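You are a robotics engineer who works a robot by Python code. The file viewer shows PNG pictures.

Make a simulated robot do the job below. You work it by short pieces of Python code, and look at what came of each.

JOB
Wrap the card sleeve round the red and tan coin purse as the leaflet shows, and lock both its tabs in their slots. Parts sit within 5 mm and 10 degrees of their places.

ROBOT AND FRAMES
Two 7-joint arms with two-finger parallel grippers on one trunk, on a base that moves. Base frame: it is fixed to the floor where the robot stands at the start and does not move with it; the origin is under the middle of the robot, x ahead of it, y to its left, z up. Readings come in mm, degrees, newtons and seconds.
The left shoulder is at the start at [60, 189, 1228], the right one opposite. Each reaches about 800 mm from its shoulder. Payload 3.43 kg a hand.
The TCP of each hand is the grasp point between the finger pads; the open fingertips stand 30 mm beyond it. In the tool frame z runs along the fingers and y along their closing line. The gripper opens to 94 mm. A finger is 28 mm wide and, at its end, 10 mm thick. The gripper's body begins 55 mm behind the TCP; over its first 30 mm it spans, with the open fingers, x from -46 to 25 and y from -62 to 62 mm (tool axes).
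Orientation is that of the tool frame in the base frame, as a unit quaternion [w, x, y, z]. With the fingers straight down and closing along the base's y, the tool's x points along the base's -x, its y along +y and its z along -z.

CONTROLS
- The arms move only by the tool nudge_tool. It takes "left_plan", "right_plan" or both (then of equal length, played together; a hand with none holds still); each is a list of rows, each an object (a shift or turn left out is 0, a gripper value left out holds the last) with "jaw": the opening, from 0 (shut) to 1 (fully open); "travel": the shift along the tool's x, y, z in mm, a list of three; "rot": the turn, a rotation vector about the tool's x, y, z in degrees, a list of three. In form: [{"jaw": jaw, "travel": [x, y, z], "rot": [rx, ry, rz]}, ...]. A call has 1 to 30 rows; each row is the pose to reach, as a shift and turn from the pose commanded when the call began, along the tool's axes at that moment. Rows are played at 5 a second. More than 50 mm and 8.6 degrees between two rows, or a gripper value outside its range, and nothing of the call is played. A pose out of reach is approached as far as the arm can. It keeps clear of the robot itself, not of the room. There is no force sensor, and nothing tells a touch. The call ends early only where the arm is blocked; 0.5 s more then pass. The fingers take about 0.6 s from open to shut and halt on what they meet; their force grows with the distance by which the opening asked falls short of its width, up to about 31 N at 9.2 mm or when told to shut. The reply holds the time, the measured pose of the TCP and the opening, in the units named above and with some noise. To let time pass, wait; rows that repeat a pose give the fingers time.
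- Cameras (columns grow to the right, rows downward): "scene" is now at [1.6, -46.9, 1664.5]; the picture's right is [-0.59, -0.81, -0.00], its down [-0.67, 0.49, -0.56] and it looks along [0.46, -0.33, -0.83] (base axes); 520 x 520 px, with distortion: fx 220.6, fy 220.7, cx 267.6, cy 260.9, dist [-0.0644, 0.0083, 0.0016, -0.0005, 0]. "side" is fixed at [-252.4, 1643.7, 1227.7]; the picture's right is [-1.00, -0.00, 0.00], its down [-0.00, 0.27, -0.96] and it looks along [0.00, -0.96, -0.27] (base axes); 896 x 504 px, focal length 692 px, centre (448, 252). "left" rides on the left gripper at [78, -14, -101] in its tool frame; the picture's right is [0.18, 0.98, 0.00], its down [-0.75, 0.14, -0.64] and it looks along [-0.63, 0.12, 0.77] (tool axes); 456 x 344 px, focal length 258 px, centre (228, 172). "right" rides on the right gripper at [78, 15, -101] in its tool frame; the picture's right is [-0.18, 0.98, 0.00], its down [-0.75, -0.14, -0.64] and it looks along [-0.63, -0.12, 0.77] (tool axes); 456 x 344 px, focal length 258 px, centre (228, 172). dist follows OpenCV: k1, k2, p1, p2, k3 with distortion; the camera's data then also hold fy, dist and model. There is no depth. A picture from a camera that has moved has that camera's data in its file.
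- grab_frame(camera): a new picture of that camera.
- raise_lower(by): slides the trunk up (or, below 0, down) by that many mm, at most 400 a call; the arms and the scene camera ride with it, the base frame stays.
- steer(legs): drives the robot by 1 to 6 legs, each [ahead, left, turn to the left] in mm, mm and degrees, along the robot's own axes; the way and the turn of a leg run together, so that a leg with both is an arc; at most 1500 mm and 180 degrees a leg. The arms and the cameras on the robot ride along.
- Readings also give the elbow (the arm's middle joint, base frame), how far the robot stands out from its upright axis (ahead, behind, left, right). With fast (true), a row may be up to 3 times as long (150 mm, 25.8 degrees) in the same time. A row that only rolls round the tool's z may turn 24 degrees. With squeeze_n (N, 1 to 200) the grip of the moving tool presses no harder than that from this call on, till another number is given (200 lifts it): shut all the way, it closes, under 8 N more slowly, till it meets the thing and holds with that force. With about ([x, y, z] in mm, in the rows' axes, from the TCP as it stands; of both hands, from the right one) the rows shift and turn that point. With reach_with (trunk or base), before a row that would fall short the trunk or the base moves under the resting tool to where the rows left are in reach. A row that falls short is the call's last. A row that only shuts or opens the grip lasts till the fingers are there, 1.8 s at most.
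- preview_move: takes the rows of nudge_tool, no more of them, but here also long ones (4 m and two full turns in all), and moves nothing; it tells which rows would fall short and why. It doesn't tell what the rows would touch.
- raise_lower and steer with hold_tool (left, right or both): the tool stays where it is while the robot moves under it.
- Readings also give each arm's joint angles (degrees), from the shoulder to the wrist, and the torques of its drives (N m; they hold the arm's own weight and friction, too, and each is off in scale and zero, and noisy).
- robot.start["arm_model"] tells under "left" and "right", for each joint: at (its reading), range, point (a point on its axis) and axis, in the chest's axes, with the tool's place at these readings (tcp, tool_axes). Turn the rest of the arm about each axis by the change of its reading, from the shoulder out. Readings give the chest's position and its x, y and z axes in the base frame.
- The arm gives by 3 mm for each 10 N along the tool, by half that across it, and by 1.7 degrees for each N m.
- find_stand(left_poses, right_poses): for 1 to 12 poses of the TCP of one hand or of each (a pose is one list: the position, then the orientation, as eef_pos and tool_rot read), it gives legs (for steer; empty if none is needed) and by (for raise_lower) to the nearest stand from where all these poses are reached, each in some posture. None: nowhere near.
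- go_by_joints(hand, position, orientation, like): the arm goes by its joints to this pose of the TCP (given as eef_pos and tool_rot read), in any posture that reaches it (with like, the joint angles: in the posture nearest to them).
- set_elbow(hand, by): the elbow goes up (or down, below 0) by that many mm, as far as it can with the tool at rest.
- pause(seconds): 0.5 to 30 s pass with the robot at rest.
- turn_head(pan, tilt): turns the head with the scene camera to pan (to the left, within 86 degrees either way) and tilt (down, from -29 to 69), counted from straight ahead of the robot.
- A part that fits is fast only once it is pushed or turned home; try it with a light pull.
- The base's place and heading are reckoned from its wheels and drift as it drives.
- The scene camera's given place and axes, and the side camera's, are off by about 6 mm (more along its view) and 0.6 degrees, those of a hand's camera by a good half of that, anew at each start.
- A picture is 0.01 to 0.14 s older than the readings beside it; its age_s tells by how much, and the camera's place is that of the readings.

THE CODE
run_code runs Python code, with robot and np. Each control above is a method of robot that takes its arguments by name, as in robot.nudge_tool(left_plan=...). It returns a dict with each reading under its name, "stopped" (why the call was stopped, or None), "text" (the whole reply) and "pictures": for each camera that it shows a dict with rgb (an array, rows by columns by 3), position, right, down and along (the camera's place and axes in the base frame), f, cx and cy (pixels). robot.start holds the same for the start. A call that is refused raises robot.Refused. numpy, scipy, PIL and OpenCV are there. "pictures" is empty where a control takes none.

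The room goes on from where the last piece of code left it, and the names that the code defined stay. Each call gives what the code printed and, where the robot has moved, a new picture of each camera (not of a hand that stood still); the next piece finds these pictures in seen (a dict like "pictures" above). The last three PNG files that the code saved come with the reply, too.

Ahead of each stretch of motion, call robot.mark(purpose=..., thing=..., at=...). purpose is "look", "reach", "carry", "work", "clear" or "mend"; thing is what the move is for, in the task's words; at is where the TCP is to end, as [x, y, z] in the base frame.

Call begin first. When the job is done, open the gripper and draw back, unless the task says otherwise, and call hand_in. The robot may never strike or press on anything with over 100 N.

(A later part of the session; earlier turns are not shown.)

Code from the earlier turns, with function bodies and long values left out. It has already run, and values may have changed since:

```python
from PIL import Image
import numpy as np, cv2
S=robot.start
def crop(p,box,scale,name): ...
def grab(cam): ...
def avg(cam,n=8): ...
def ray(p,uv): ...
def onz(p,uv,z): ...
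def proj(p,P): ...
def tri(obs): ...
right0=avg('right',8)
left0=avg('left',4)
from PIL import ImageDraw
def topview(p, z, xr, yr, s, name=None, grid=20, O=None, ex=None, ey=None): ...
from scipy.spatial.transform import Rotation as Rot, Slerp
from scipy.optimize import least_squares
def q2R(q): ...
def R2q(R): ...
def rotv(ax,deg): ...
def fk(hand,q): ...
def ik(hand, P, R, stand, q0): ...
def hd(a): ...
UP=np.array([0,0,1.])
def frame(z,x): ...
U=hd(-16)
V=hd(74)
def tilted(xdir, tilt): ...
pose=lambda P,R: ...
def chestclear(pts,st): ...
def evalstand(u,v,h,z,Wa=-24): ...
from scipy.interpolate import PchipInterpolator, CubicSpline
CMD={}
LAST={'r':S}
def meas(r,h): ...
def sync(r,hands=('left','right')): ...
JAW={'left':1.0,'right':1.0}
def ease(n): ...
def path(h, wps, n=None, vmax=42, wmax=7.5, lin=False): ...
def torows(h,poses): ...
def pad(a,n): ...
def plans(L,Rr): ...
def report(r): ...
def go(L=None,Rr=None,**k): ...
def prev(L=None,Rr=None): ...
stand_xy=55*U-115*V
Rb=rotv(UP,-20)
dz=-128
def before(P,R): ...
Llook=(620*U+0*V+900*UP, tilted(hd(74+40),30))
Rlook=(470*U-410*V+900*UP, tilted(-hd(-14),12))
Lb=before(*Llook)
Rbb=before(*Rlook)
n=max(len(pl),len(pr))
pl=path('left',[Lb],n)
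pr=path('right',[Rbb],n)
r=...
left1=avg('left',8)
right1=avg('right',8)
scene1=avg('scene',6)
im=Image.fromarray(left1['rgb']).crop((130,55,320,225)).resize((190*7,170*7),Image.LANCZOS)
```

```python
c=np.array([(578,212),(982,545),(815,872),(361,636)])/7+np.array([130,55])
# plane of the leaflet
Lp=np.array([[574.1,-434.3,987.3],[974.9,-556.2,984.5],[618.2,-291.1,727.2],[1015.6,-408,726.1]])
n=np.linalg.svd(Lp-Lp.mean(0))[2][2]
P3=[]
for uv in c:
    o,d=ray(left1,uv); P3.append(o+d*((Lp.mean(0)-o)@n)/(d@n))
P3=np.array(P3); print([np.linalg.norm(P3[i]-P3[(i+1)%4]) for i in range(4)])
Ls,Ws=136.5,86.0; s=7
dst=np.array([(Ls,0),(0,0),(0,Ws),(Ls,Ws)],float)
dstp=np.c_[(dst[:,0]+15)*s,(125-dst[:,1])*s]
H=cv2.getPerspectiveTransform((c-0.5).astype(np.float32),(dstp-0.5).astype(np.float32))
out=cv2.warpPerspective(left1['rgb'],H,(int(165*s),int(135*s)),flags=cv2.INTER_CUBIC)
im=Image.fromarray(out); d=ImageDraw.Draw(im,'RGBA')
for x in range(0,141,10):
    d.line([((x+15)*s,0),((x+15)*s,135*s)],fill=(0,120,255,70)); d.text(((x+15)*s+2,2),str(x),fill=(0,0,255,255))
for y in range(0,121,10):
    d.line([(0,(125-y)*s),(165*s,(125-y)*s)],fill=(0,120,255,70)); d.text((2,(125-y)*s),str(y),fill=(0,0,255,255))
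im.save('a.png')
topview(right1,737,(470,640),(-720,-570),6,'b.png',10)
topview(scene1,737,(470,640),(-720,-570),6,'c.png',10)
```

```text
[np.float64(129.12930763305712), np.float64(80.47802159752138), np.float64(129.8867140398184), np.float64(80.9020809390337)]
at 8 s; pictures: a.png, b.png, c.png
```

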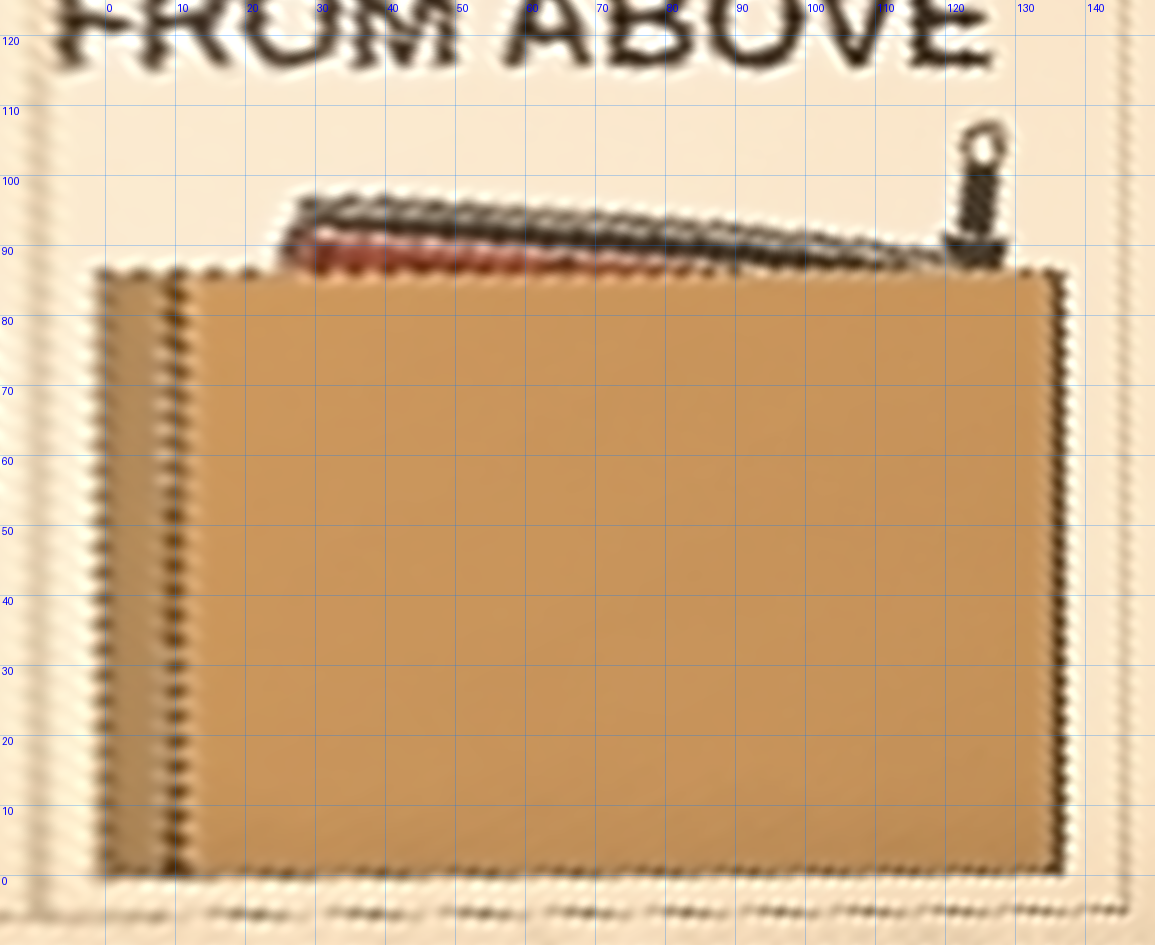

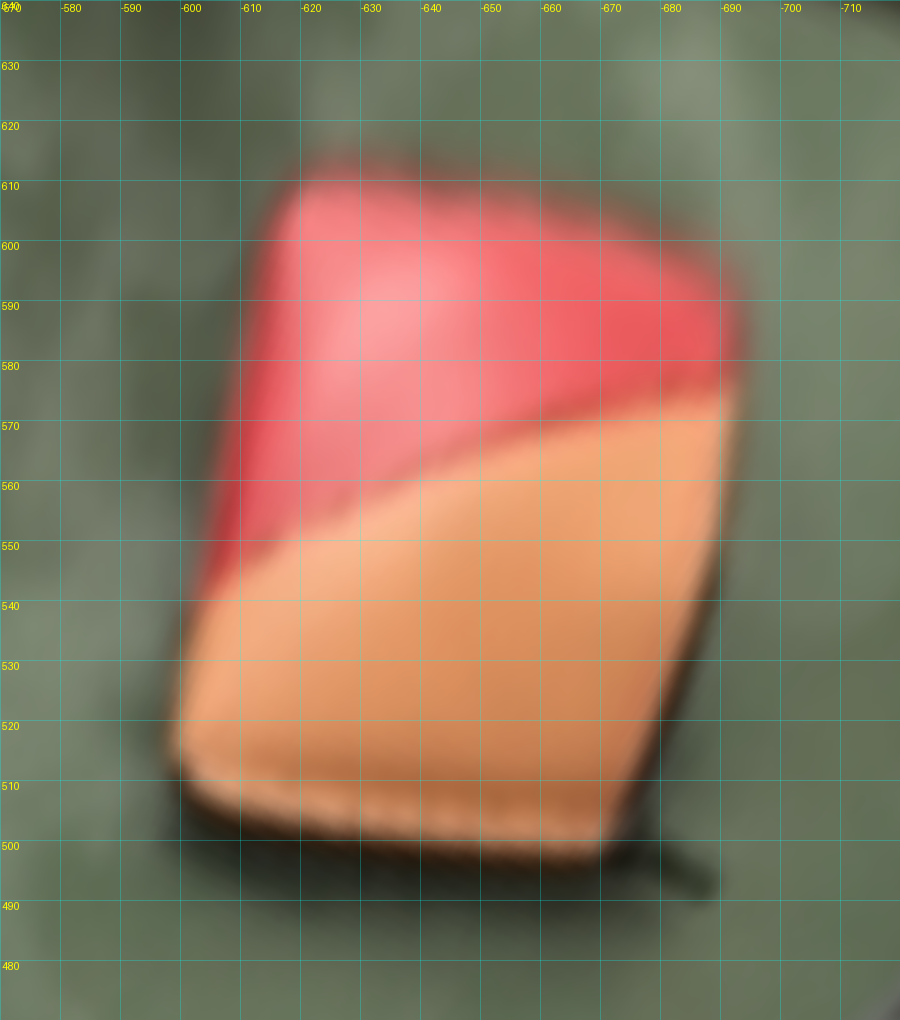

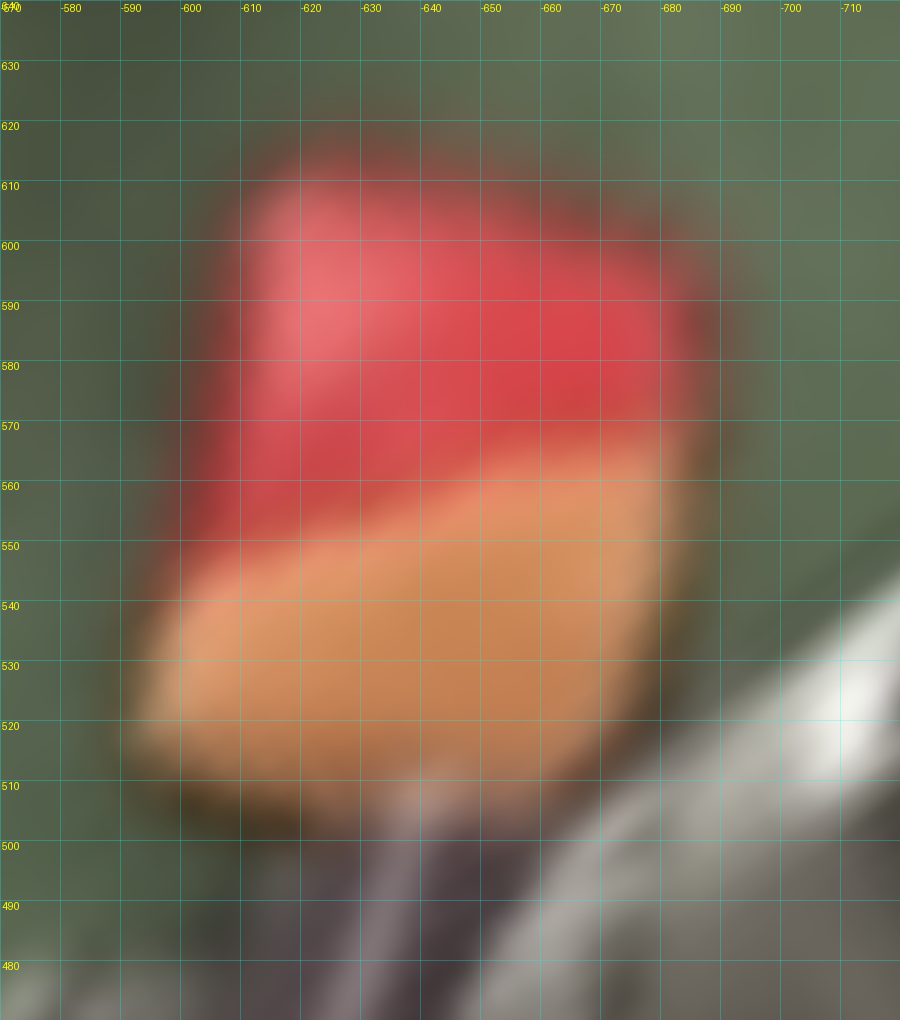

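```python
def avg(cam,n=6):
    rs=[robot.grab_frame(camera=cam) for _ in range(n)]
    ps=[r['pictures'][cam] for r in rs]
    p=dict(ps[-1]); p['rgb']=np.clip(np.mean([q['rgb'].astype(float) for q in ps],0),0,255).astype(np.uint8)
    for k in ['position','right','down','along']:
        p[k]=np.mean([q[k] for q in ps],0)
    p['cam']=cam; p['rs']=rs
    return p
p=avg('right',6); print(p['rs'][0].keys()); print(p['rs'][0]['text'])
np.set_printoptions(precision=2,suppress=True)
for r in p['rs']: print(r['pictures']['right']['position'], r.get('right_eef_pos'), r.get('right_tool_rot'))
for cam,pp in (('right',right1),('left',left1),('right',right0),('left',left0)):
    P,R=CMD[cam] if pp is right1 or pp is left1 else meas(S,cam)
    print(cam,R.T@(pp['position']-P),R.T@pp['right'],R.T@pp['along'])
def over(p,pts,box,scale,name,lines=(),col=(255,0,0)):
    im=Image.fromarray(p['rgb']).crop(box); im=im.resize((int(im.width*scale),int(im.height*scale)),Image.BICUBIC); d=ImageDraw.Draw(im)
    f=lambda P:tuple((proj(p,P)-np.array(box[:2]))*scale)
    for P in pts:
        u,v=f(P); d.ellipse([u-3,v-3,u+3,v+3],outline=col)
    for a,b in lines: d.line([f(a),f(b)],fill=col)
    im.save(name)
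def fingerlines(P,R,w):
    L=[]
    for s in (1,-1):
        c=lambda x,y,z:P+R@np.array([x,s*(w/2+y),z])
        L+=[(c(14,0,30),c(-14,0,30)),(c(14,0,30),c(14,10,30)),(c(14,0,30),c(14,0,-20)),(c(-14,0,30),c(-14,0,-20)),(c(14,10,30),c(14,10,10))]
    return L
over(right1,[],(60,70,400,240),4.2,'a.png',fingerlines(*CMD['right'],93.8))
over(left1,[],(60,80,400,250),4.2,'b.png',fingerlines(*CMD['left'],93.6))
```

```text
dict_keys(['stopped', 'text', 'taken', 'pictures'])
taken
[ 239.3 -491.3  982.4] None None
[ 239.3 -491.3  982.4] None None
[ 239.3 -491.3  982.4] None None
[ 239.3 -491.3  982.4] None None
[ 239.3 -491.3  982.4] None None
[ 239.3 -491.3  982.4] None None
right [  78.66   12.75 -102.01] [-0.18  0.98 -0.  ] [-0.63 -0.12  0.77]
left [  77.44  -17.26 -100.05] [ 0.19  0.98 -0.  ] [-0.63  0.12  0.77]
right [ 78.3   14.3  -97.84] [-0.18  0.98 -0.  ] [-0.63 -0.12  0.77]
left [  78.57  -14.56 -102.  ] [0.19 0.98 0.  ] [-0.63  0.12  0.77]
at 8 s; pictures: a.png, b.png
```

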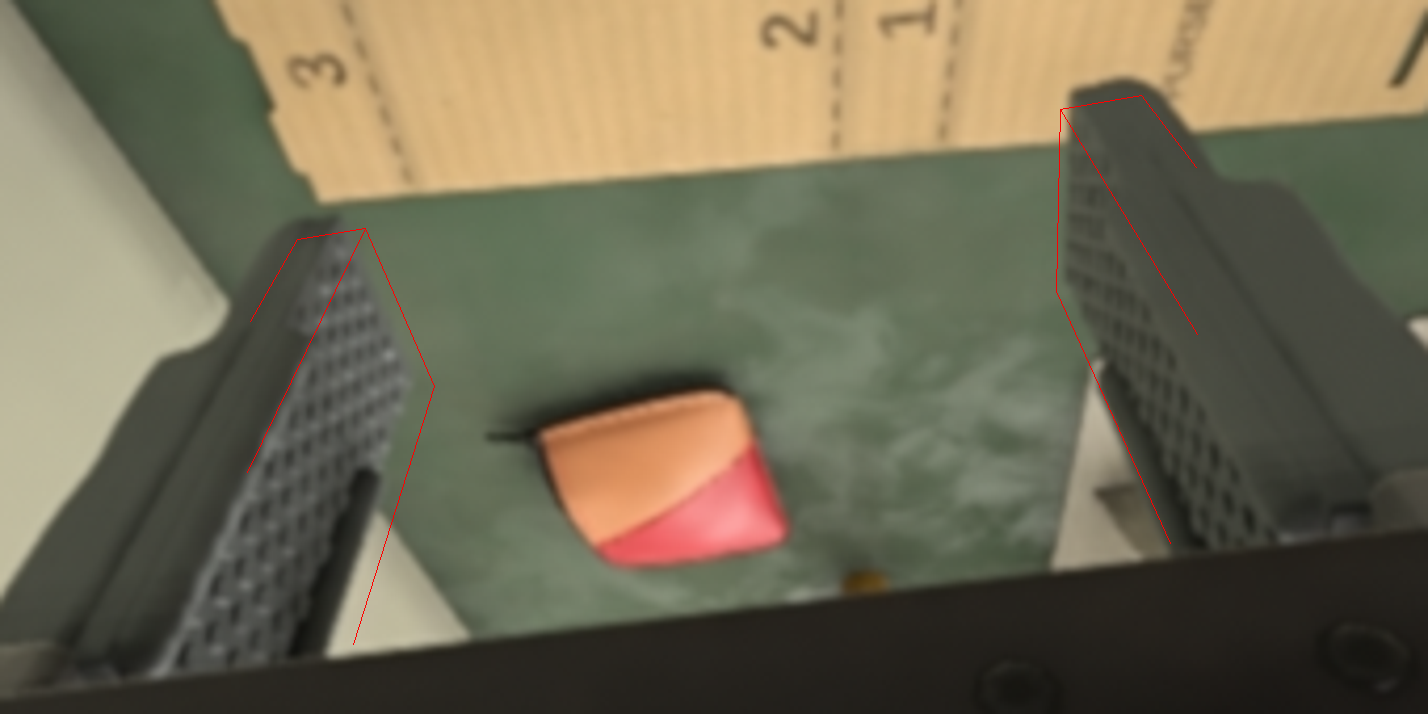

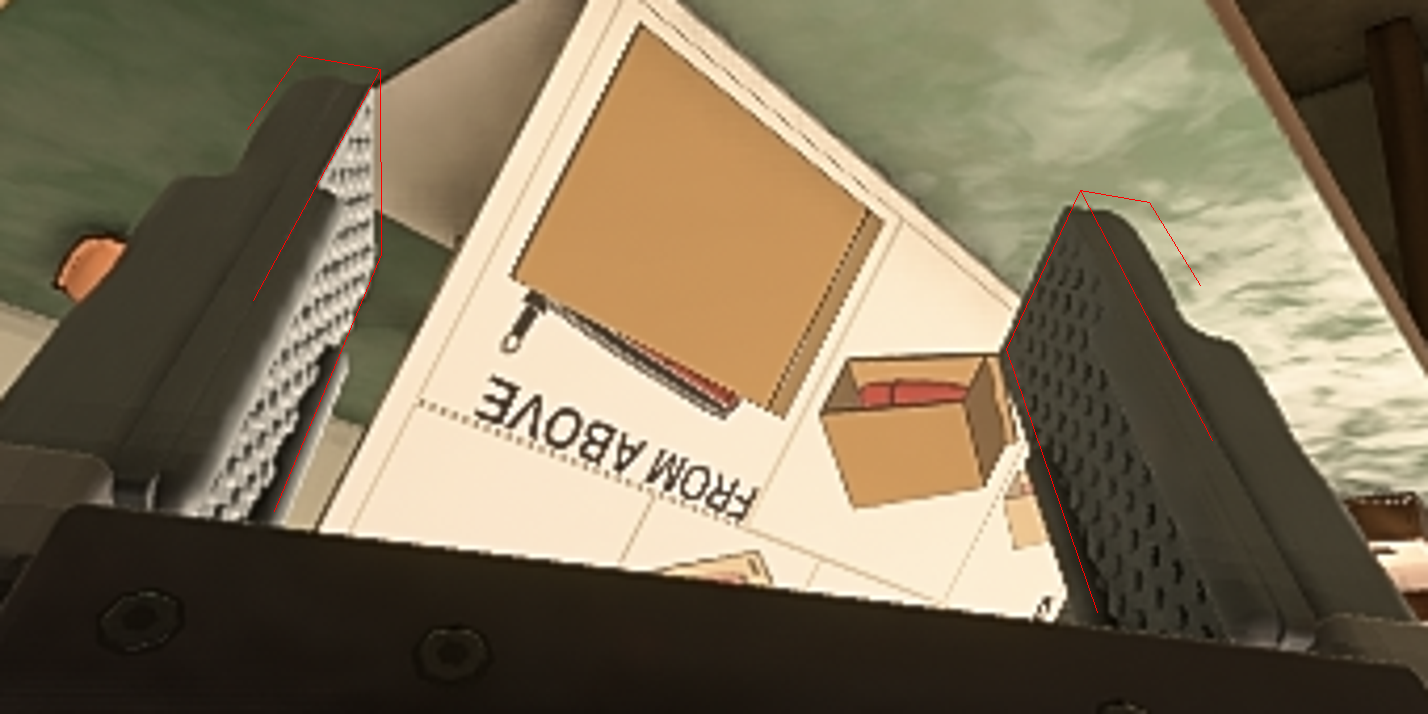

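```python
def gam(a,g=0.55): return (255*(a/255.)**g).astype(np.uint8)
def mosaic(items,s,name,grid=5):
    ims=[]
    for rgb,box in items:
        im=Image.fromarray(rgb).crop(box); im=im.resize((int(im.width*s),int(im.height*s)),Image.BICUBIC); d=ImageDraw.Draw(im,'RGBA')
        for x in range(int(np.ceil(box[0]/grid)*grid),box[2],grid):
            d.line([((x-box[0])*s,0),((x-box[0])*s,im.height)],fill=(0,255,255,50))
            if x%(2*grid)==0: d.text(((x-box[0])*s+1,0),str(x),fill=(255,0,0,255))
        for y in range(int(np.ceil(box[1]/grid)*grid),box[3],grid):
            d.line([(0,(y-box[1])*s),(im.width,(y-box[1])*s)],fill=(0,255,255,50))
            if y%(2*grid)==0: d.text((0,(y-box[1])*s),str(y),fill=(255,0,0,255))
        ims.append(im)
    W=sum(i.width for i in ims); Hh=max(i.height for i in ims); o=Image.new('RGB',(W,Hh)); x=0
    for i in ims: o.paste(i,(x,0)); x+=i.width
    o.save(name)
mosaic([(gam(left0['rgb']),(105,90,165,190)),(gam(left0['rgb']),(285,115,345,215))],11,'a.png')
mosaic([(gam(right1['rgb']),(110,110,170,210)),(gam(right1['rgb']),(300,80,360,180))],11,'b.png')
mosaic([(gam(right0['rgb']),(110,110,170,210)),(gam(right0['rgb']),(300,80,360,180))],11,'c.png')
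```

```text
at 8 s; pictures: a.png, b.png, c.png
```

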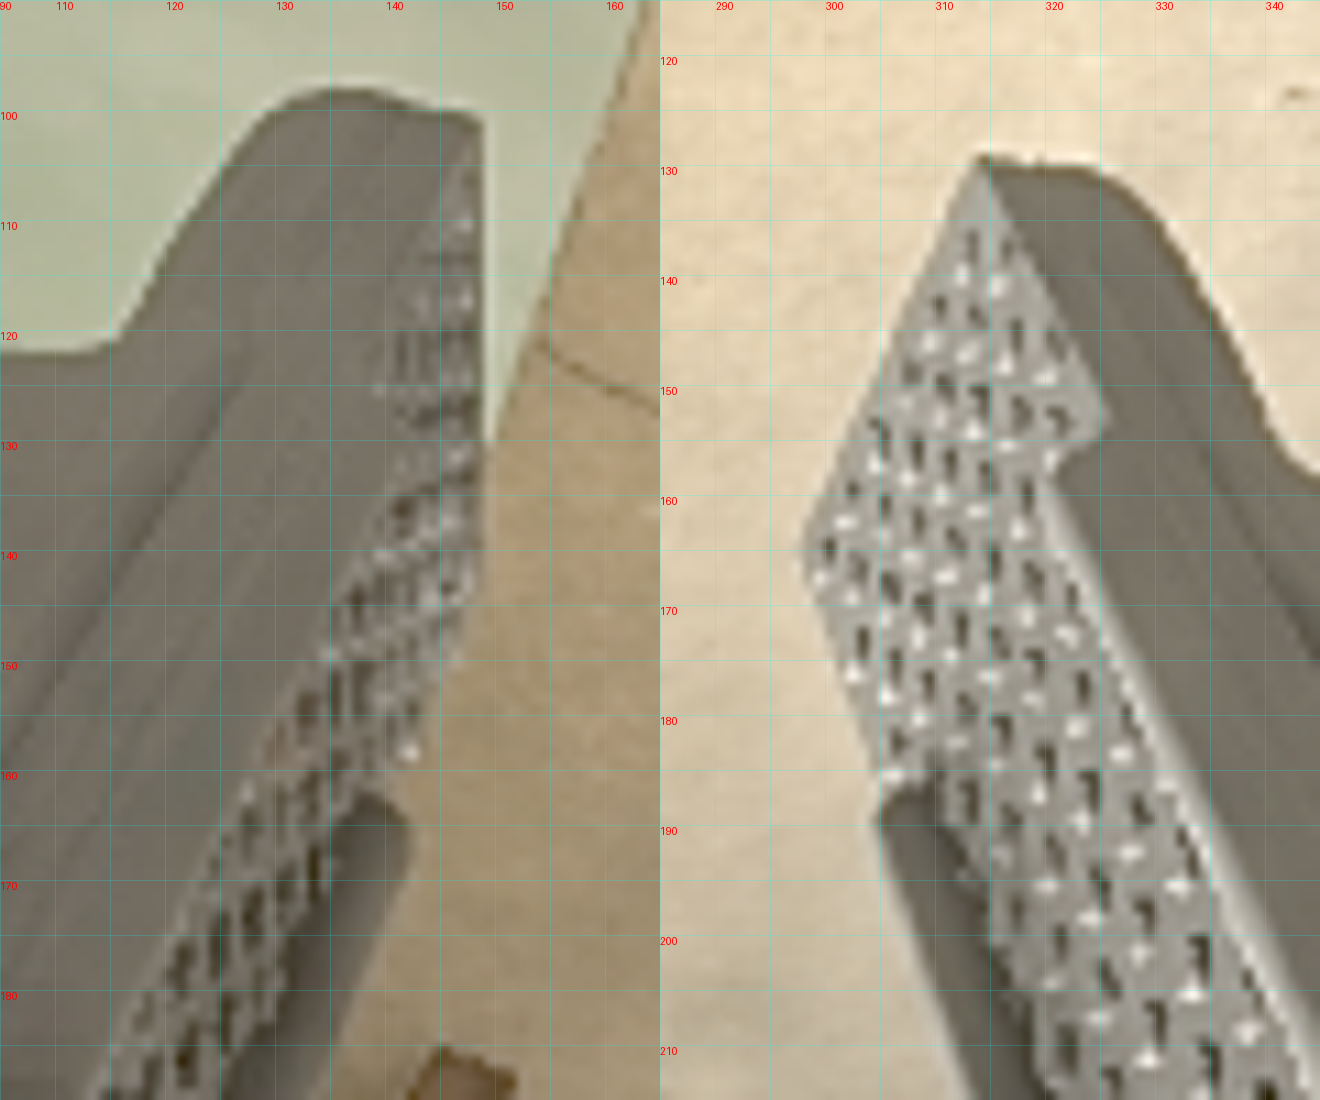

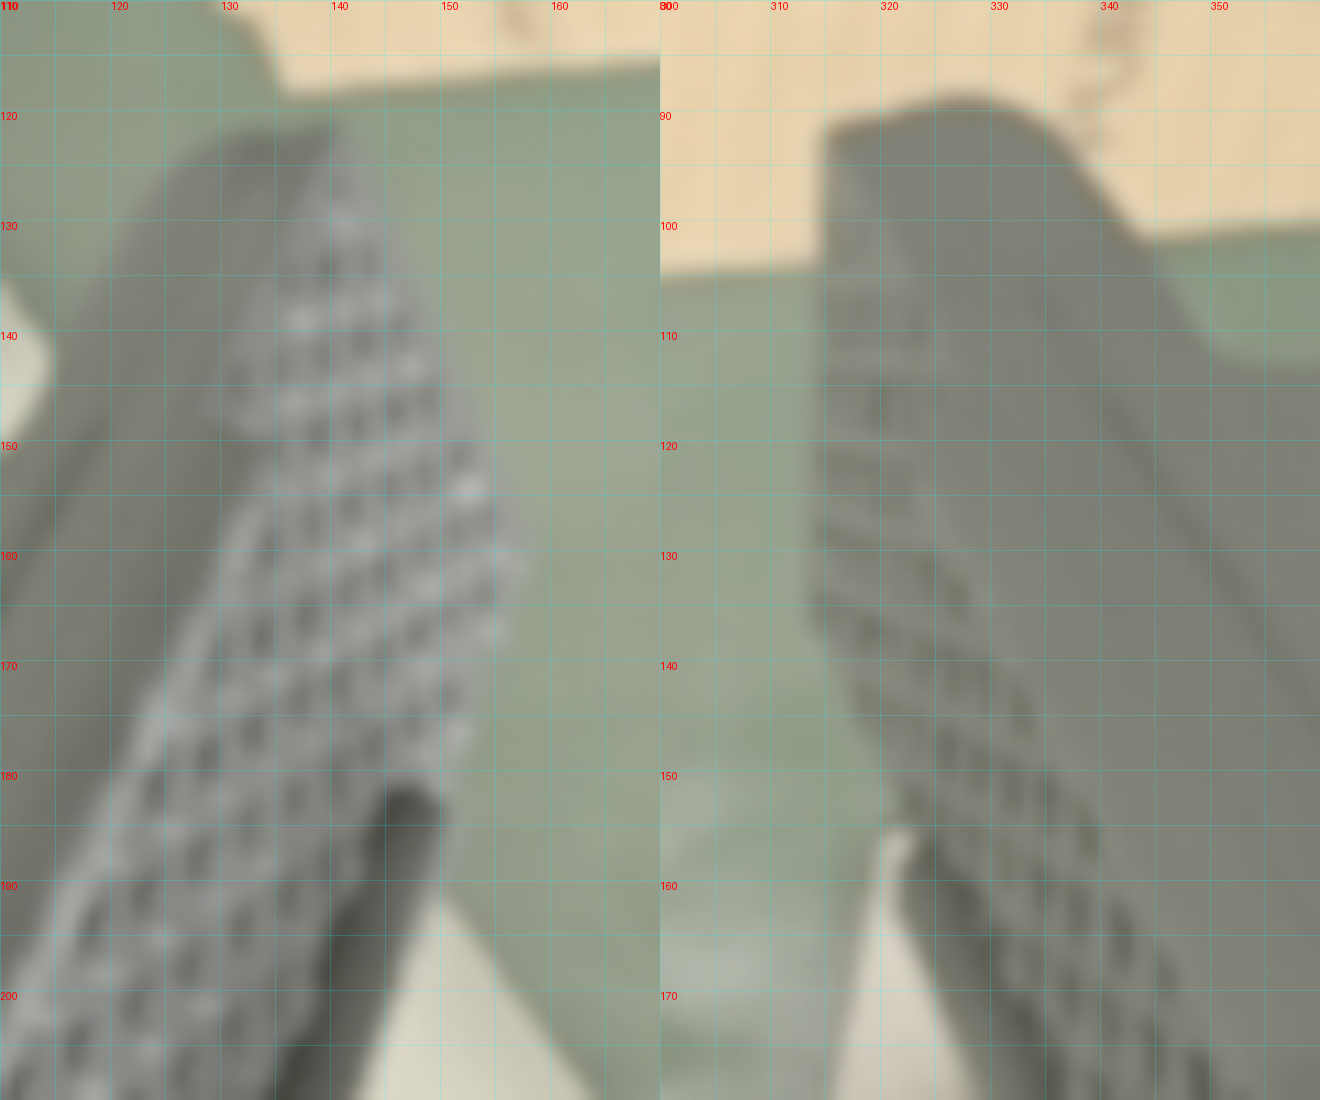

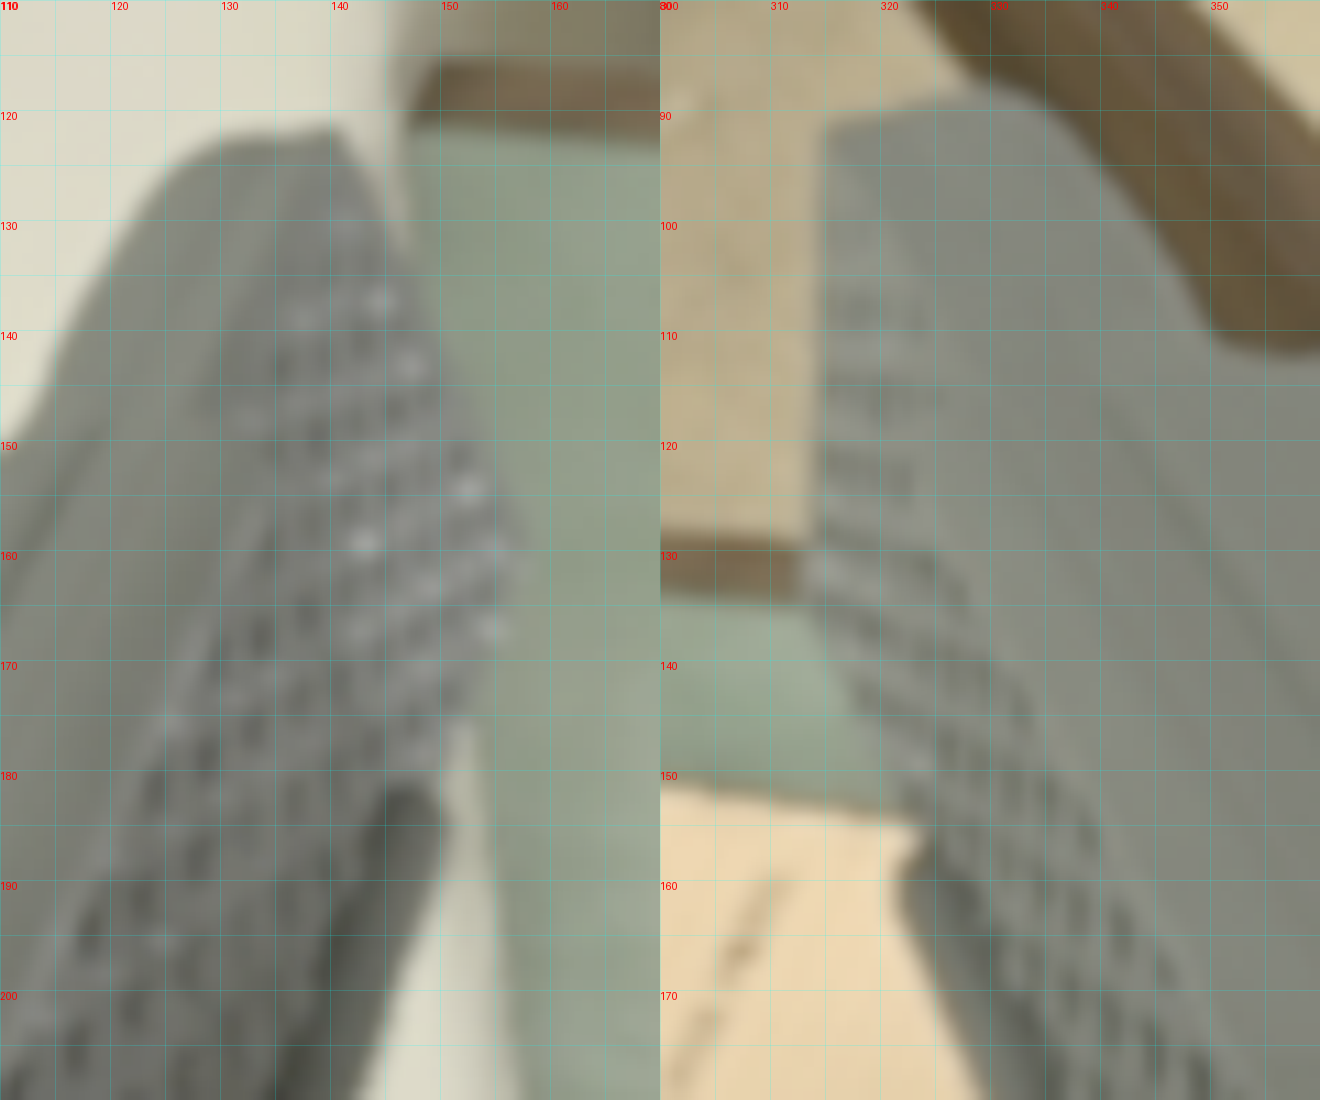

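```python
def camR(p):
    M=np.array([p['right'],p['down'],p['along']]).T
    u,_,vt=np.linalg.svd(M); return u@vt
R_down=np.diag([-1.,1,-1])
T0={'left':np.array([78,-14,-101.]),'right':np.array([78,15,-101.])}
RC0={h:R_down.T@camR(S['pictures'][h]) for h in T0}
def toolpose(p,h):
    R=camR(p)@RC0[h].T; return np.array(p['position'])-R@T0[h],R
CAL={'left':np.zeros(6),'right':np.zeros(6)}
def fix(p,h,cal=None):
    c=CAL[h] if cal is None else cal
    P,R=toolpose(p,h); q=dict(p)
    Rc=R@Rot.from_rotvec(np.radians(c[3:])).as_matrix()@RC0[h]
    q['position']=P+R@(T0[h]+c[:3]); q['right'],q['down'],q['along']=Rc.T
    return q
FC={'left':[((14,-46.8,30),(149,100.5)),((-14,-46.8,30),(149,142)),((14,46.8,30),(314,129)),((-14,46.8,30),(297.5,165))],
    'right':[((14,-46.9,30),(141,121.3)),((-14,-46.9,30),(158.7,160)),((14,46.9,30),(314.6,91.3)),((-14,46.9,30),(313.2,136))]}
def fres(h,c):
    p=S['pictures'][h]; P,R=toolpose(p,h); q=fix(p,h,c)
    return np.concatenate([proj(q,P+R@np.array(X))-np.array(uv) for X,uv in FC[h]])
for h in CAL:
    s=least_squares(lambda c:np.r_[fres(h,c)/0.6,c[:3]/3,c[3:]/0.35],np.zeros(6)); CAL[h]=s.x
    print(h,s.x,'res0',fres(h,np.zeros(6)),'res',fres(h,s.x))
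print(toolpose(right1,'right')[0],CMD['right'][0],toolpose(left1,'left')[0],CMD['left'][0])
print([np.degrees(Rot.from_matrix(toolpose(p,h)[1]@CMD[h][1].T).as_rotvec()) for p,h in ((right1,'right'),(left1,'left'))])
topview(fix(right1,'right'),725,(270,650),(-740,-300),3,'a.png',20)
topview(fix(left1,'left'),725,(330,560),(-540,-300),5,'b.png',20)
```

```text
left [ 2.02 -1.7   0.83  0.12 -0.1  -0.03] res0 [-3.52 -4.98 -2.67 -2.61 -2.2  -4.7  -2.66 -2.82] res [-0.04 -0.71  0.41  0.88  0.12 -0.65 -0.55  0.58]
right [-3.65 -2.08  3.67  0.02 -0.19 -0.  ] res0 [ 0.99  3.53  0.44  2.66 -6.23  4.82 -5.48  3.88] res [ 0.16 -0.37  0.31  0.39 -0.21 -0.55 -0.24  0.67]
[ 329.28 -531.17  899.8 ] [ 330.8 -529.1  899. ] [ 592.91 -180.88  902.73] [ 595.3 -178.9  903.4]
[array([-0.07,  0.07, -0.01]), array([ 0.09, -0.04,  0.11])]
at 8 s; pictures: a.png, b.png
```

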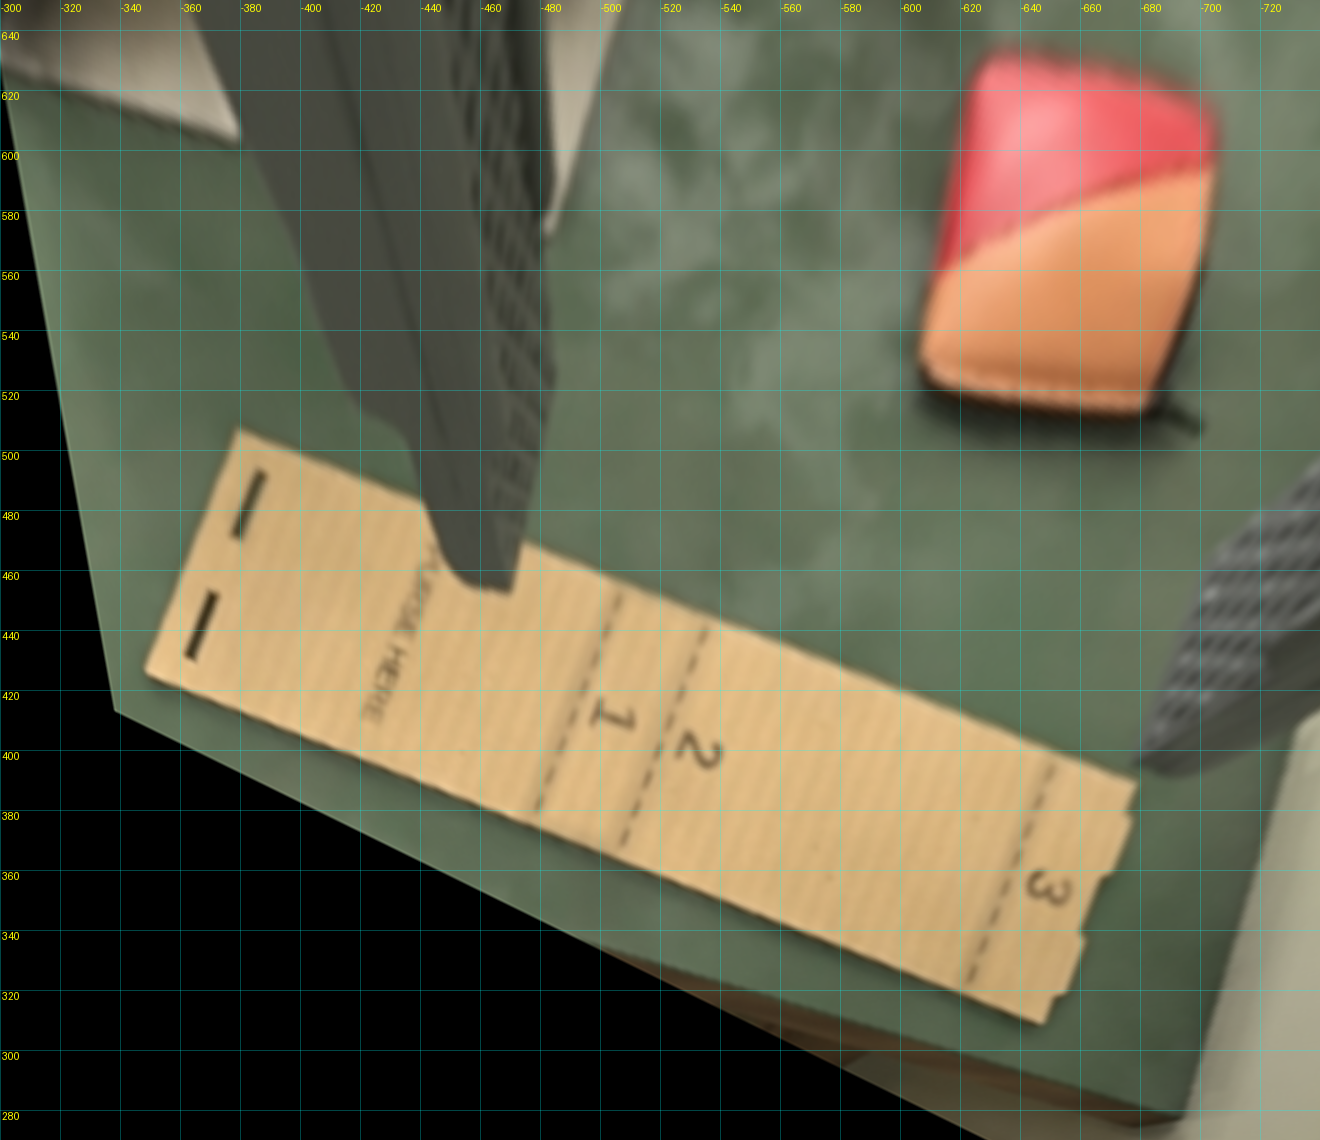

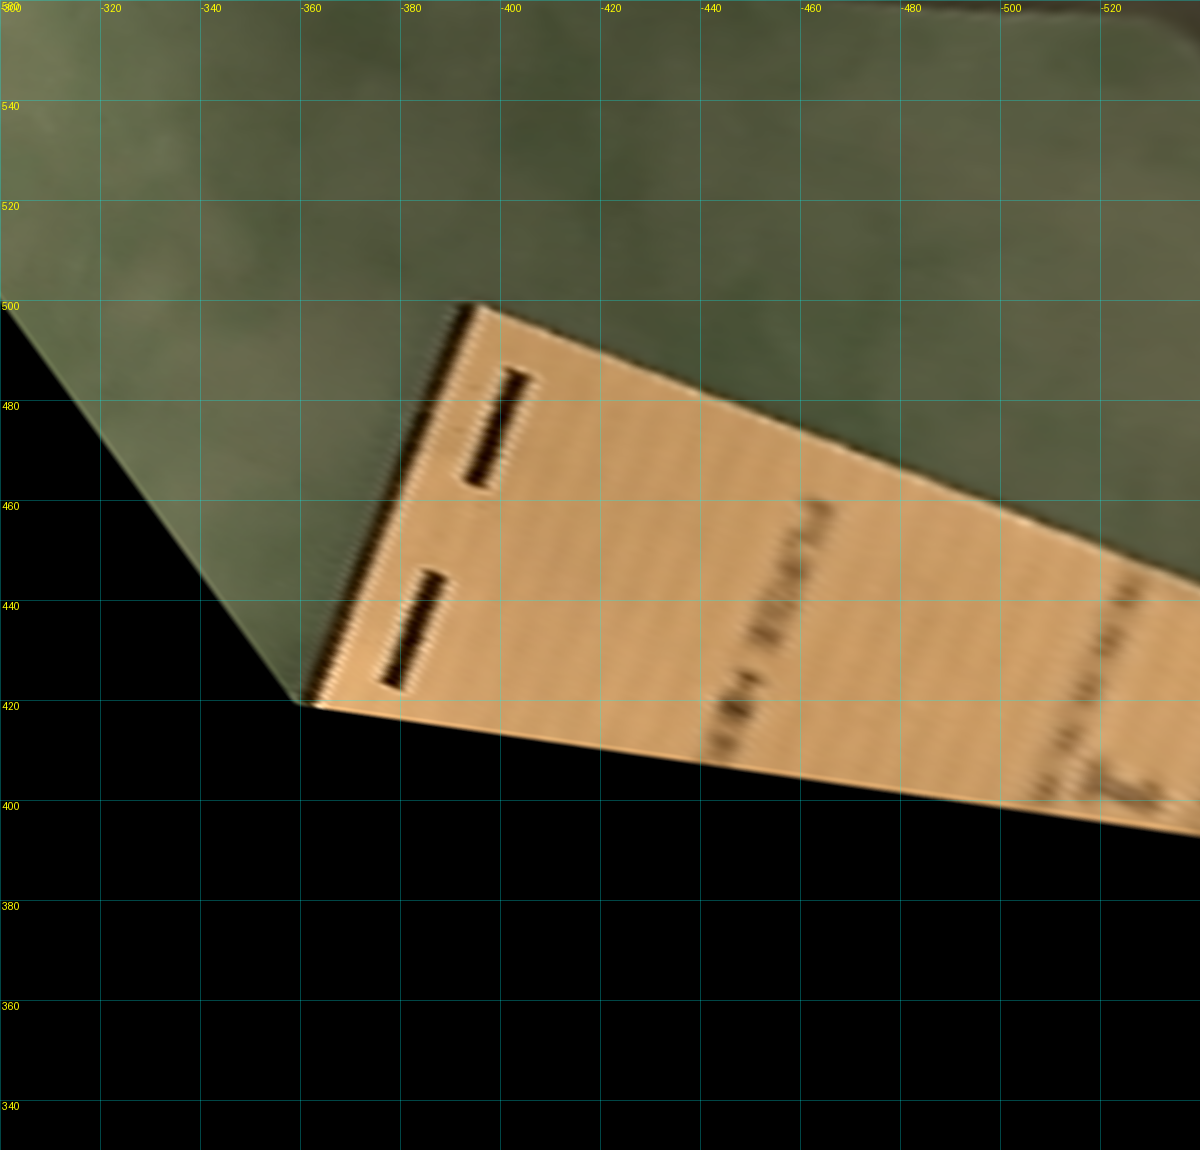

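```python
from scipy.ndimage import map_coordinates
# sleeve model: origin B (near corner at the slot end), X to the tab end, Y away from the robot
SM=dict(x=421.,y=-352.,yaw=-21.4,z=732.,W=84.5,L=313.,X1=135.,X2=165.,X3=286.,Xs=12.5)
def SP(m,X,Y,h=0):
    return np.array([m['x'],m['y'],m['z']+h])-X*hd(m['yaw']+90)+Y*hd(m['yaw'])
def slines(m):
    W=m['W']
    return {'near':((3,0),(m['L']-3,0),'e'),'far':((m['L']-3,W),(3,W),'e'),'end':((0,W-3),(0,3),'e'),
            'sh':((m['L'],W/2-7),(m['L'],W/2+7),'e'),
            'c1':((m['X1'],4),(m['X1'],W-4),'l'),'c2':((m['X2'],4),(m['X2'],W-4),'l'),'c3':((m['X3'],4),(m['X3'],W-4),'l'),
            's1':((m['Xs'],13),(m['Xs'],30),'l'),'s2':((m['Xs'],W-30),(m['Xs'],W-13),'l')}
def samp(img,uv): return map_coordinates(img,[uv[...,1]-.5,uv[...,0]-.5],order=1,mode='nearest')
def extract(p,h,m,rng=5,keys=None):
    q=fix(p,h); rgb=p['rgb'].astype(float); g=rgb[...,0]; tan=((rgb[...,0]>110)&(rgb[...,0]>rgb[...,2]*1.3)&(rgb[...,0]>rgb[...,1]*1.05)&(rgb[...,0]<rgb[...,1]*1.5)).astype(float)
    obs=[]
    for k,(a,b,ty) in slines(m).items():
        if keys and k not in keys: continue
        A,B=SP(m,*a),SP(m,*b); N=int(np.linalg.norm(B-A)/2)+2
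        for t in np.linspace(0,1,N):
            X=A+(B-A)*t
            if (X-q['position'])@q['along']<30: continue
            u=proj(q,X); e=proj(q,X+(B-A)*1e-3)-u; e/=np.linalg.norm(e); n=np.array([-e[1],e[0]])
            if not(8<u[0]<448 and 8<u[1]<336): continue
            ins=proj(q,X+np.cross(UP,B-A)*1e-3)-u
            if ins@n<0: n=-n
            s=np.arange(-rng-2,rng+2.01,0.25); pts=u+s[:,None]*n
            pr=np.mean([samp(g,pts+e*d) for d in (-1,0,1)],0); tn=samp(tan,pts)
            if ty=='e':
                if tn[-1]<.5 or tn[0]>.5: continue
                d=np.convolve(np.gradient(pr),np.ones(5)/5,'same'); i=np.argmax(d[6:-6])+6
                w=np.maximum(d[i-6:i+7]-d[i]*.5,0); s0=(w*s[i-6:i+7]).sum()/w.sum()
                if d[i]<4: continue
            else:
                if tn[-1]<.5 or tn[0]<.5: continue
                d=(pr[0]+pr[-1])/2-pr; 
                if d.max()<18: continue
                w=np.maximum(d-d.max()*.5,0); s0=(w*s).sum()/w.sum()
            obs.append((k,u+s0*n))
    return obs
def lineres(q,m,obs):
    SL=slines(m); out=[]; cache={}
    for k,uv in obs:
        if k not in cache:
            a,b,_=SL[k]; n=np.cross(SP(m,*a)-q['position'],SP(m,*b)-q['position']); n=np.array([n@q['right'],n@q['down'],n@q['along']]); cache[k]=n/np.linalg.norm(n[:2])
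        out.append(cache[k]@np.array([uv[0]-q['cx'],uv[1]-q['cy'],q['f']]))
    return np.array(out)
def bundle(views,m,free,cal=True,rng=5,it=2):
    for _ in range(it):
        O=[extract(p,h,m,rng) for p,h in views]
        def un(x):
            mm=dict(m); mm.update(dict(zip(free,x[:len(free)])))
            return mm,({'left':x[-12:-6],'right':x[-6:]} if cal else CAL)
        def f(x):
            mm,c=un(x); r=[]
            for (p,h),o in zip(views,O):
                if o:
                    cnt={k:sum(1 for a in o if a[0]==k) for k in set(a[0] for a in o)}
                    r.append(lineres(fix(p,h,c[h]),mm,o)/0.4*np.array([np.sqrt(min(1,3/cnt[a[0]])) for a in o]))
            if cal:
                for h in c: r+= [fres(h,c[h])/0.7,c[h][:3]/3,c[h][3:]/0.35]
            r.append((x[:len(free)]-np.array([m[k] for k in free]))/30)
            return np.concatenate(r)
        x0=np.r_[[m[k] for k in free],CAL['left'],CAL['right']] if cal else np.array([m[k] for k in free])
        s=least_squares(f,x0,loss='soft_l1'); m,c=un(s.x); m={k:float(v) for k,v in m.items()}
        if cal: CAL.update({h:np.array(c[h]) for h in c})
    sd=np.sqrt(np.diag(np.linalg.inv(s.jac.T@s.jac)))
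    print({k:round(v,2) for k,v in m.items()}); print('sd',sd[:len(free)]); print(CAL)
    for (p,h),o in zip(views,O):
        rr=lineres(fix(p,h),m,o); print(h,{k:(sum(1 for a in o if a[0]==k),round(float(np.median([r_ for a,r_ in zip(o,rr) if a[0]==k])),2)) for k in dict.fromkeys(a[0] for a in o)})
    return m
SM=bundle([(right1,'right'),(left1,'left')],SM,list(SM))
def sview(p,h,m,name,X=(-20,335),Y=(-40,120),s=4,hh=0,grid=10):
    # picture in sleeve axes: right = +X, up = +Y
    im=topview(fix(p,h) if h else p,None,Y,(-X[1],-X[0]),s,None,grid,O=SP(m,0,0,hh),ex=hd(m['yaw']),ey=hd(m['yaw']+90))
    if name: im.save(name)
    return im
sview(right1,'right',SM,'a.png')
```

```text
{'x': 421.41, 'y': -351.51, 'yaw': -21.45, 'z': 731.3, 'W': 84.45, 'L': 314.05, 'X1': 135.11, 'X2': 165.12, 'X3': 286.37, 'Xs': 12.04}
sd [0.83 0.84 0.19 1.02 0.55 0.93 0.44 0.46 0.78 0.3 ]
{'left': array([ 0.82, -1.86,  0.19,  0.01,  0.45,  0.06]), 'right': array([-3.63, -1.93,  3.72,  0.05, -0.22,  0.06])}
right {'near': (155, -0.01), 'far': (142, 0.03), 'end': (41, 0.0), 'sh': (9, 0.0), 'c1': (40, -0.04), 'c2': (40, -0.07), 'c3': (39, -0.12), 's1': (10, 0.04), 's2': (10, -0.04)}
left {'far': (151, 0.02), 'end': (15, 0.03), 'c1': (20, -0.1), 'c2': (16, 0.0), 's1': (8, -0.02)}
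at 8 s; pictures: a.png
```

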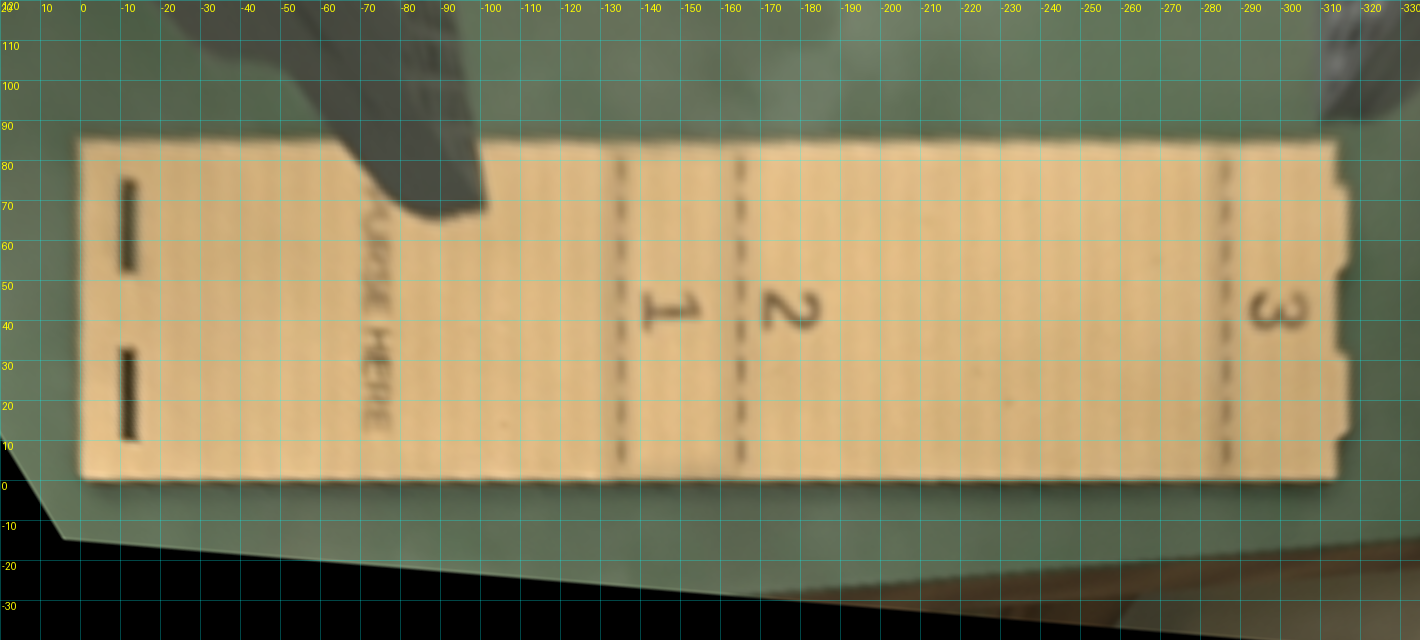

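```python
np.set_printoptions(precision=1,suppress=True)
CMD['right']=toolpose(right1,'right'); CMD['left']=toolpose(left1,'left')
def act(h): return toolpose(grab(h),h)
def report(r):
    print('t',r['clock'],'stopped',r['stopped'],'chest',r['chest position'])
    for h in ('left','right'):
        P,R=act(h)
        print(' ',h,P,'err',P-CMD[h][0],'rot err',np.round(np.degrees(Rot.from_matrix(R@CMD[h][1].T).as_rotvec()),2).tolist(),'w',r[h+'_grip_width'],'\n     q',r[h+'_joint angles'],'tau',r[h+'_joint torques'])
def Rleft(yaw,tilt):
    t=np.radians(tilt); return frame(-UP*np.cos(t)-hd(yaw+90)*np.sin(t),-hd(yaw))
def tipTCP(tip,R): return np.array(tip)-30*R[:,2]
# where the sleeve will be after the slide
SM2=dict(SM); SM2['yaw']=SM['yaw']-3
tgt=SP(SM,250,-39); off=tgt-SP(SM2,250,0); SM2['x']+=off[0]; SM2['y']+=off[1]; print(SM2)
RL=Rleft(SM2['yaw'],30); RR=frame(-UP,-hd(SM['yaw']))
wl=[(tipTCP(SP(SM2,-15,42,60),RL),RL,0.0)]
wr=[(tipTCP(SP(SM,227,50,25),RR),RR,1.0)]
n=max(len(path('left',wl)),len(path('right',wr))); pl=path('left',wl,n); pr=path('right',wr,n); print(n,wl[0][0],wr[0][0])
prev(pl,pr)
st=(20,-126,-21,1102)
print(ik('left',wl[0][0],RL,st,np.array([0,30,50,60,40,30,-60.]))[:2])
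```

```text
{'x': np.float64(397.161262756311), 'y': np.float64(-342.3565182119468), 'yaw': -24.44674210666029, 'z': 731.3034604912692, 'W': 84.44634305407824, 'L': 314.0450324921957, 'X1': 135.11151995912664, 'X2': 165.1240966244542, 'X3': 286.37169348527937, 'Xs': 12.041555287303337}
10 [ 447.8 -332.4  817.3] [ 384.9 -581.1  786.3]
every row is in reach
(array([-16.9,  39.8,  45.8,  61.4,  52.2,  37.9, -30. ]), np.float64(0.0021407884057711777))
at 8 s; pictures: scene, side
```

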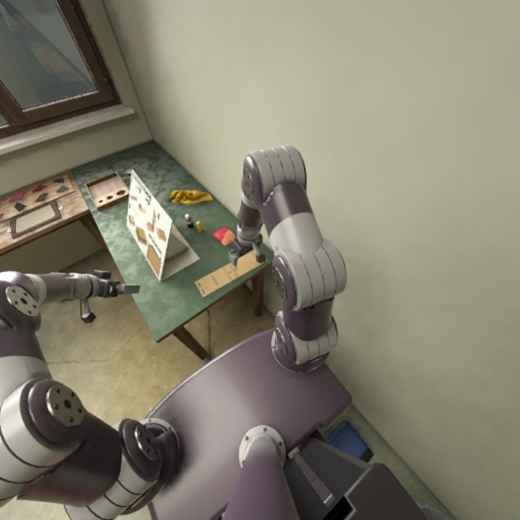

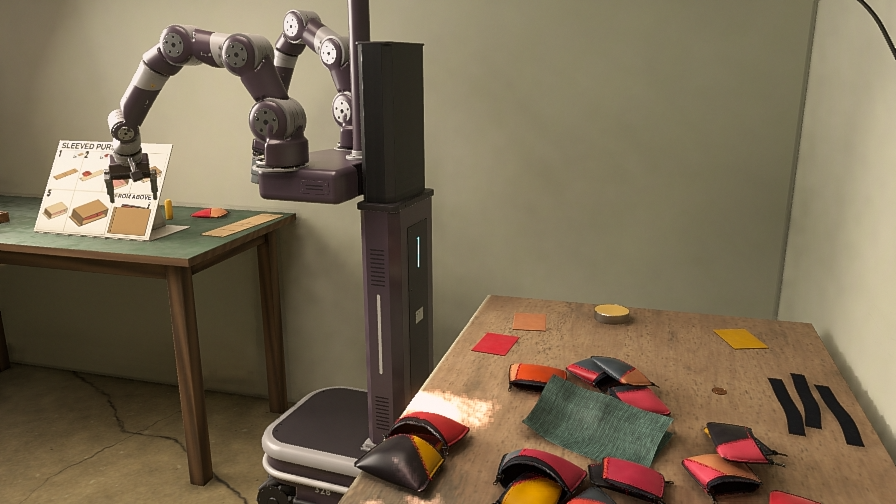

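```python
robot.mark(purpose='reach',thing='card sleeve',at=[float(x) for x in wr[0][0]])
r=go(pl,pr)
left2=avg('left'); right2=avg('right')
SM=bundle([(right1,'right'),(left1,'left'),(right2,'right'),(left2,'left')],SM,list(SM))
Image.fromarray(left2['rgb']).resize((1368,1032),Image.BICUBIC).save('a.png')
Image.fromarray(right2['rgb']).resize((1368,1032),Image.BICUBIC).save('b.png')
```

```text
t 10.3 stopped None chest [21.6, -130.5, 1100.2]
  left [ 446.4 -333.8  817.3] err [-1.4 -1.4 -0. ] rot err [0.11, 0.15, -0.39] w 0.0 
     q [-16.6, 43.3, 34.7, 72.9, 56.5, 35.8, -36.1] tau [1.75, -14.2, -7.65, -2.53, 0.69, 0.4, 0.03]
  right [ 386.5 -583.   787. ] err [ 1.5 -1.9  0.7] rot err [-0.19, 0.05, 0.05] w 93.8 
     q [13.0, 51.1, 23.8, 74.6, -0.1, 30.3, -12.6] tau [-0.57, -15.81, -8.13, -2.05, 0.1, 0.06, -0.03]
{'x': 422.42, 'y': -353.54, 'yaw': -21.57, 'z': 728.97, 'W': 84.6, 'L': 315.58, 'X1': 135.06, 'X2': 165.06, 'X3': 287.63, 'Xs': 11.91}
sd [0.5 0.4 0.1 0.4 0.2 0.5 0.3 0.3 0.4 0.2]
{'left': array([ 0.9, -2.1, -0.2, -0.2,  0.6, -0. ]), 'right': array([-5. , -0.2,  3.6,  0.7,  0.1,  0.3])}
right {'near': (156, 0.03), 'far': (142, 0.16), 'end': (41, 0.01), 'sh': (8, 0.1), 'c1': (40, -0.3), 'c2': (40, -0.16), 'c3': (40, -0.16), 's1': (10, -0.07), 's2': (10, 0.1)}
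left {'far': (148, 0.0), 'end': (23, 0.19), 'c1': (20, -0.2), 'c2': (15, -0.1), 's1': (8, -0.09)}
right {'near': (54, 0.15), 'far': (81, -0.01), 'sh': (8, -0.03), 'c1': (26, 0.26), 'c2': (17, 0.16), 'c3': (20, -0.02)}
left {'near': (144, -0.38), 'far': (106, 0.23), 'end': (13, -0.09), 'sh': (8, -0.15), 'c1': (38, -0.03), 'c2': (37, 0.05), 'c3': (38, -0.15), 's1': (10, 0.03)}
at 10 s; pictures: scene, right, left, side, a.png, b.png
```

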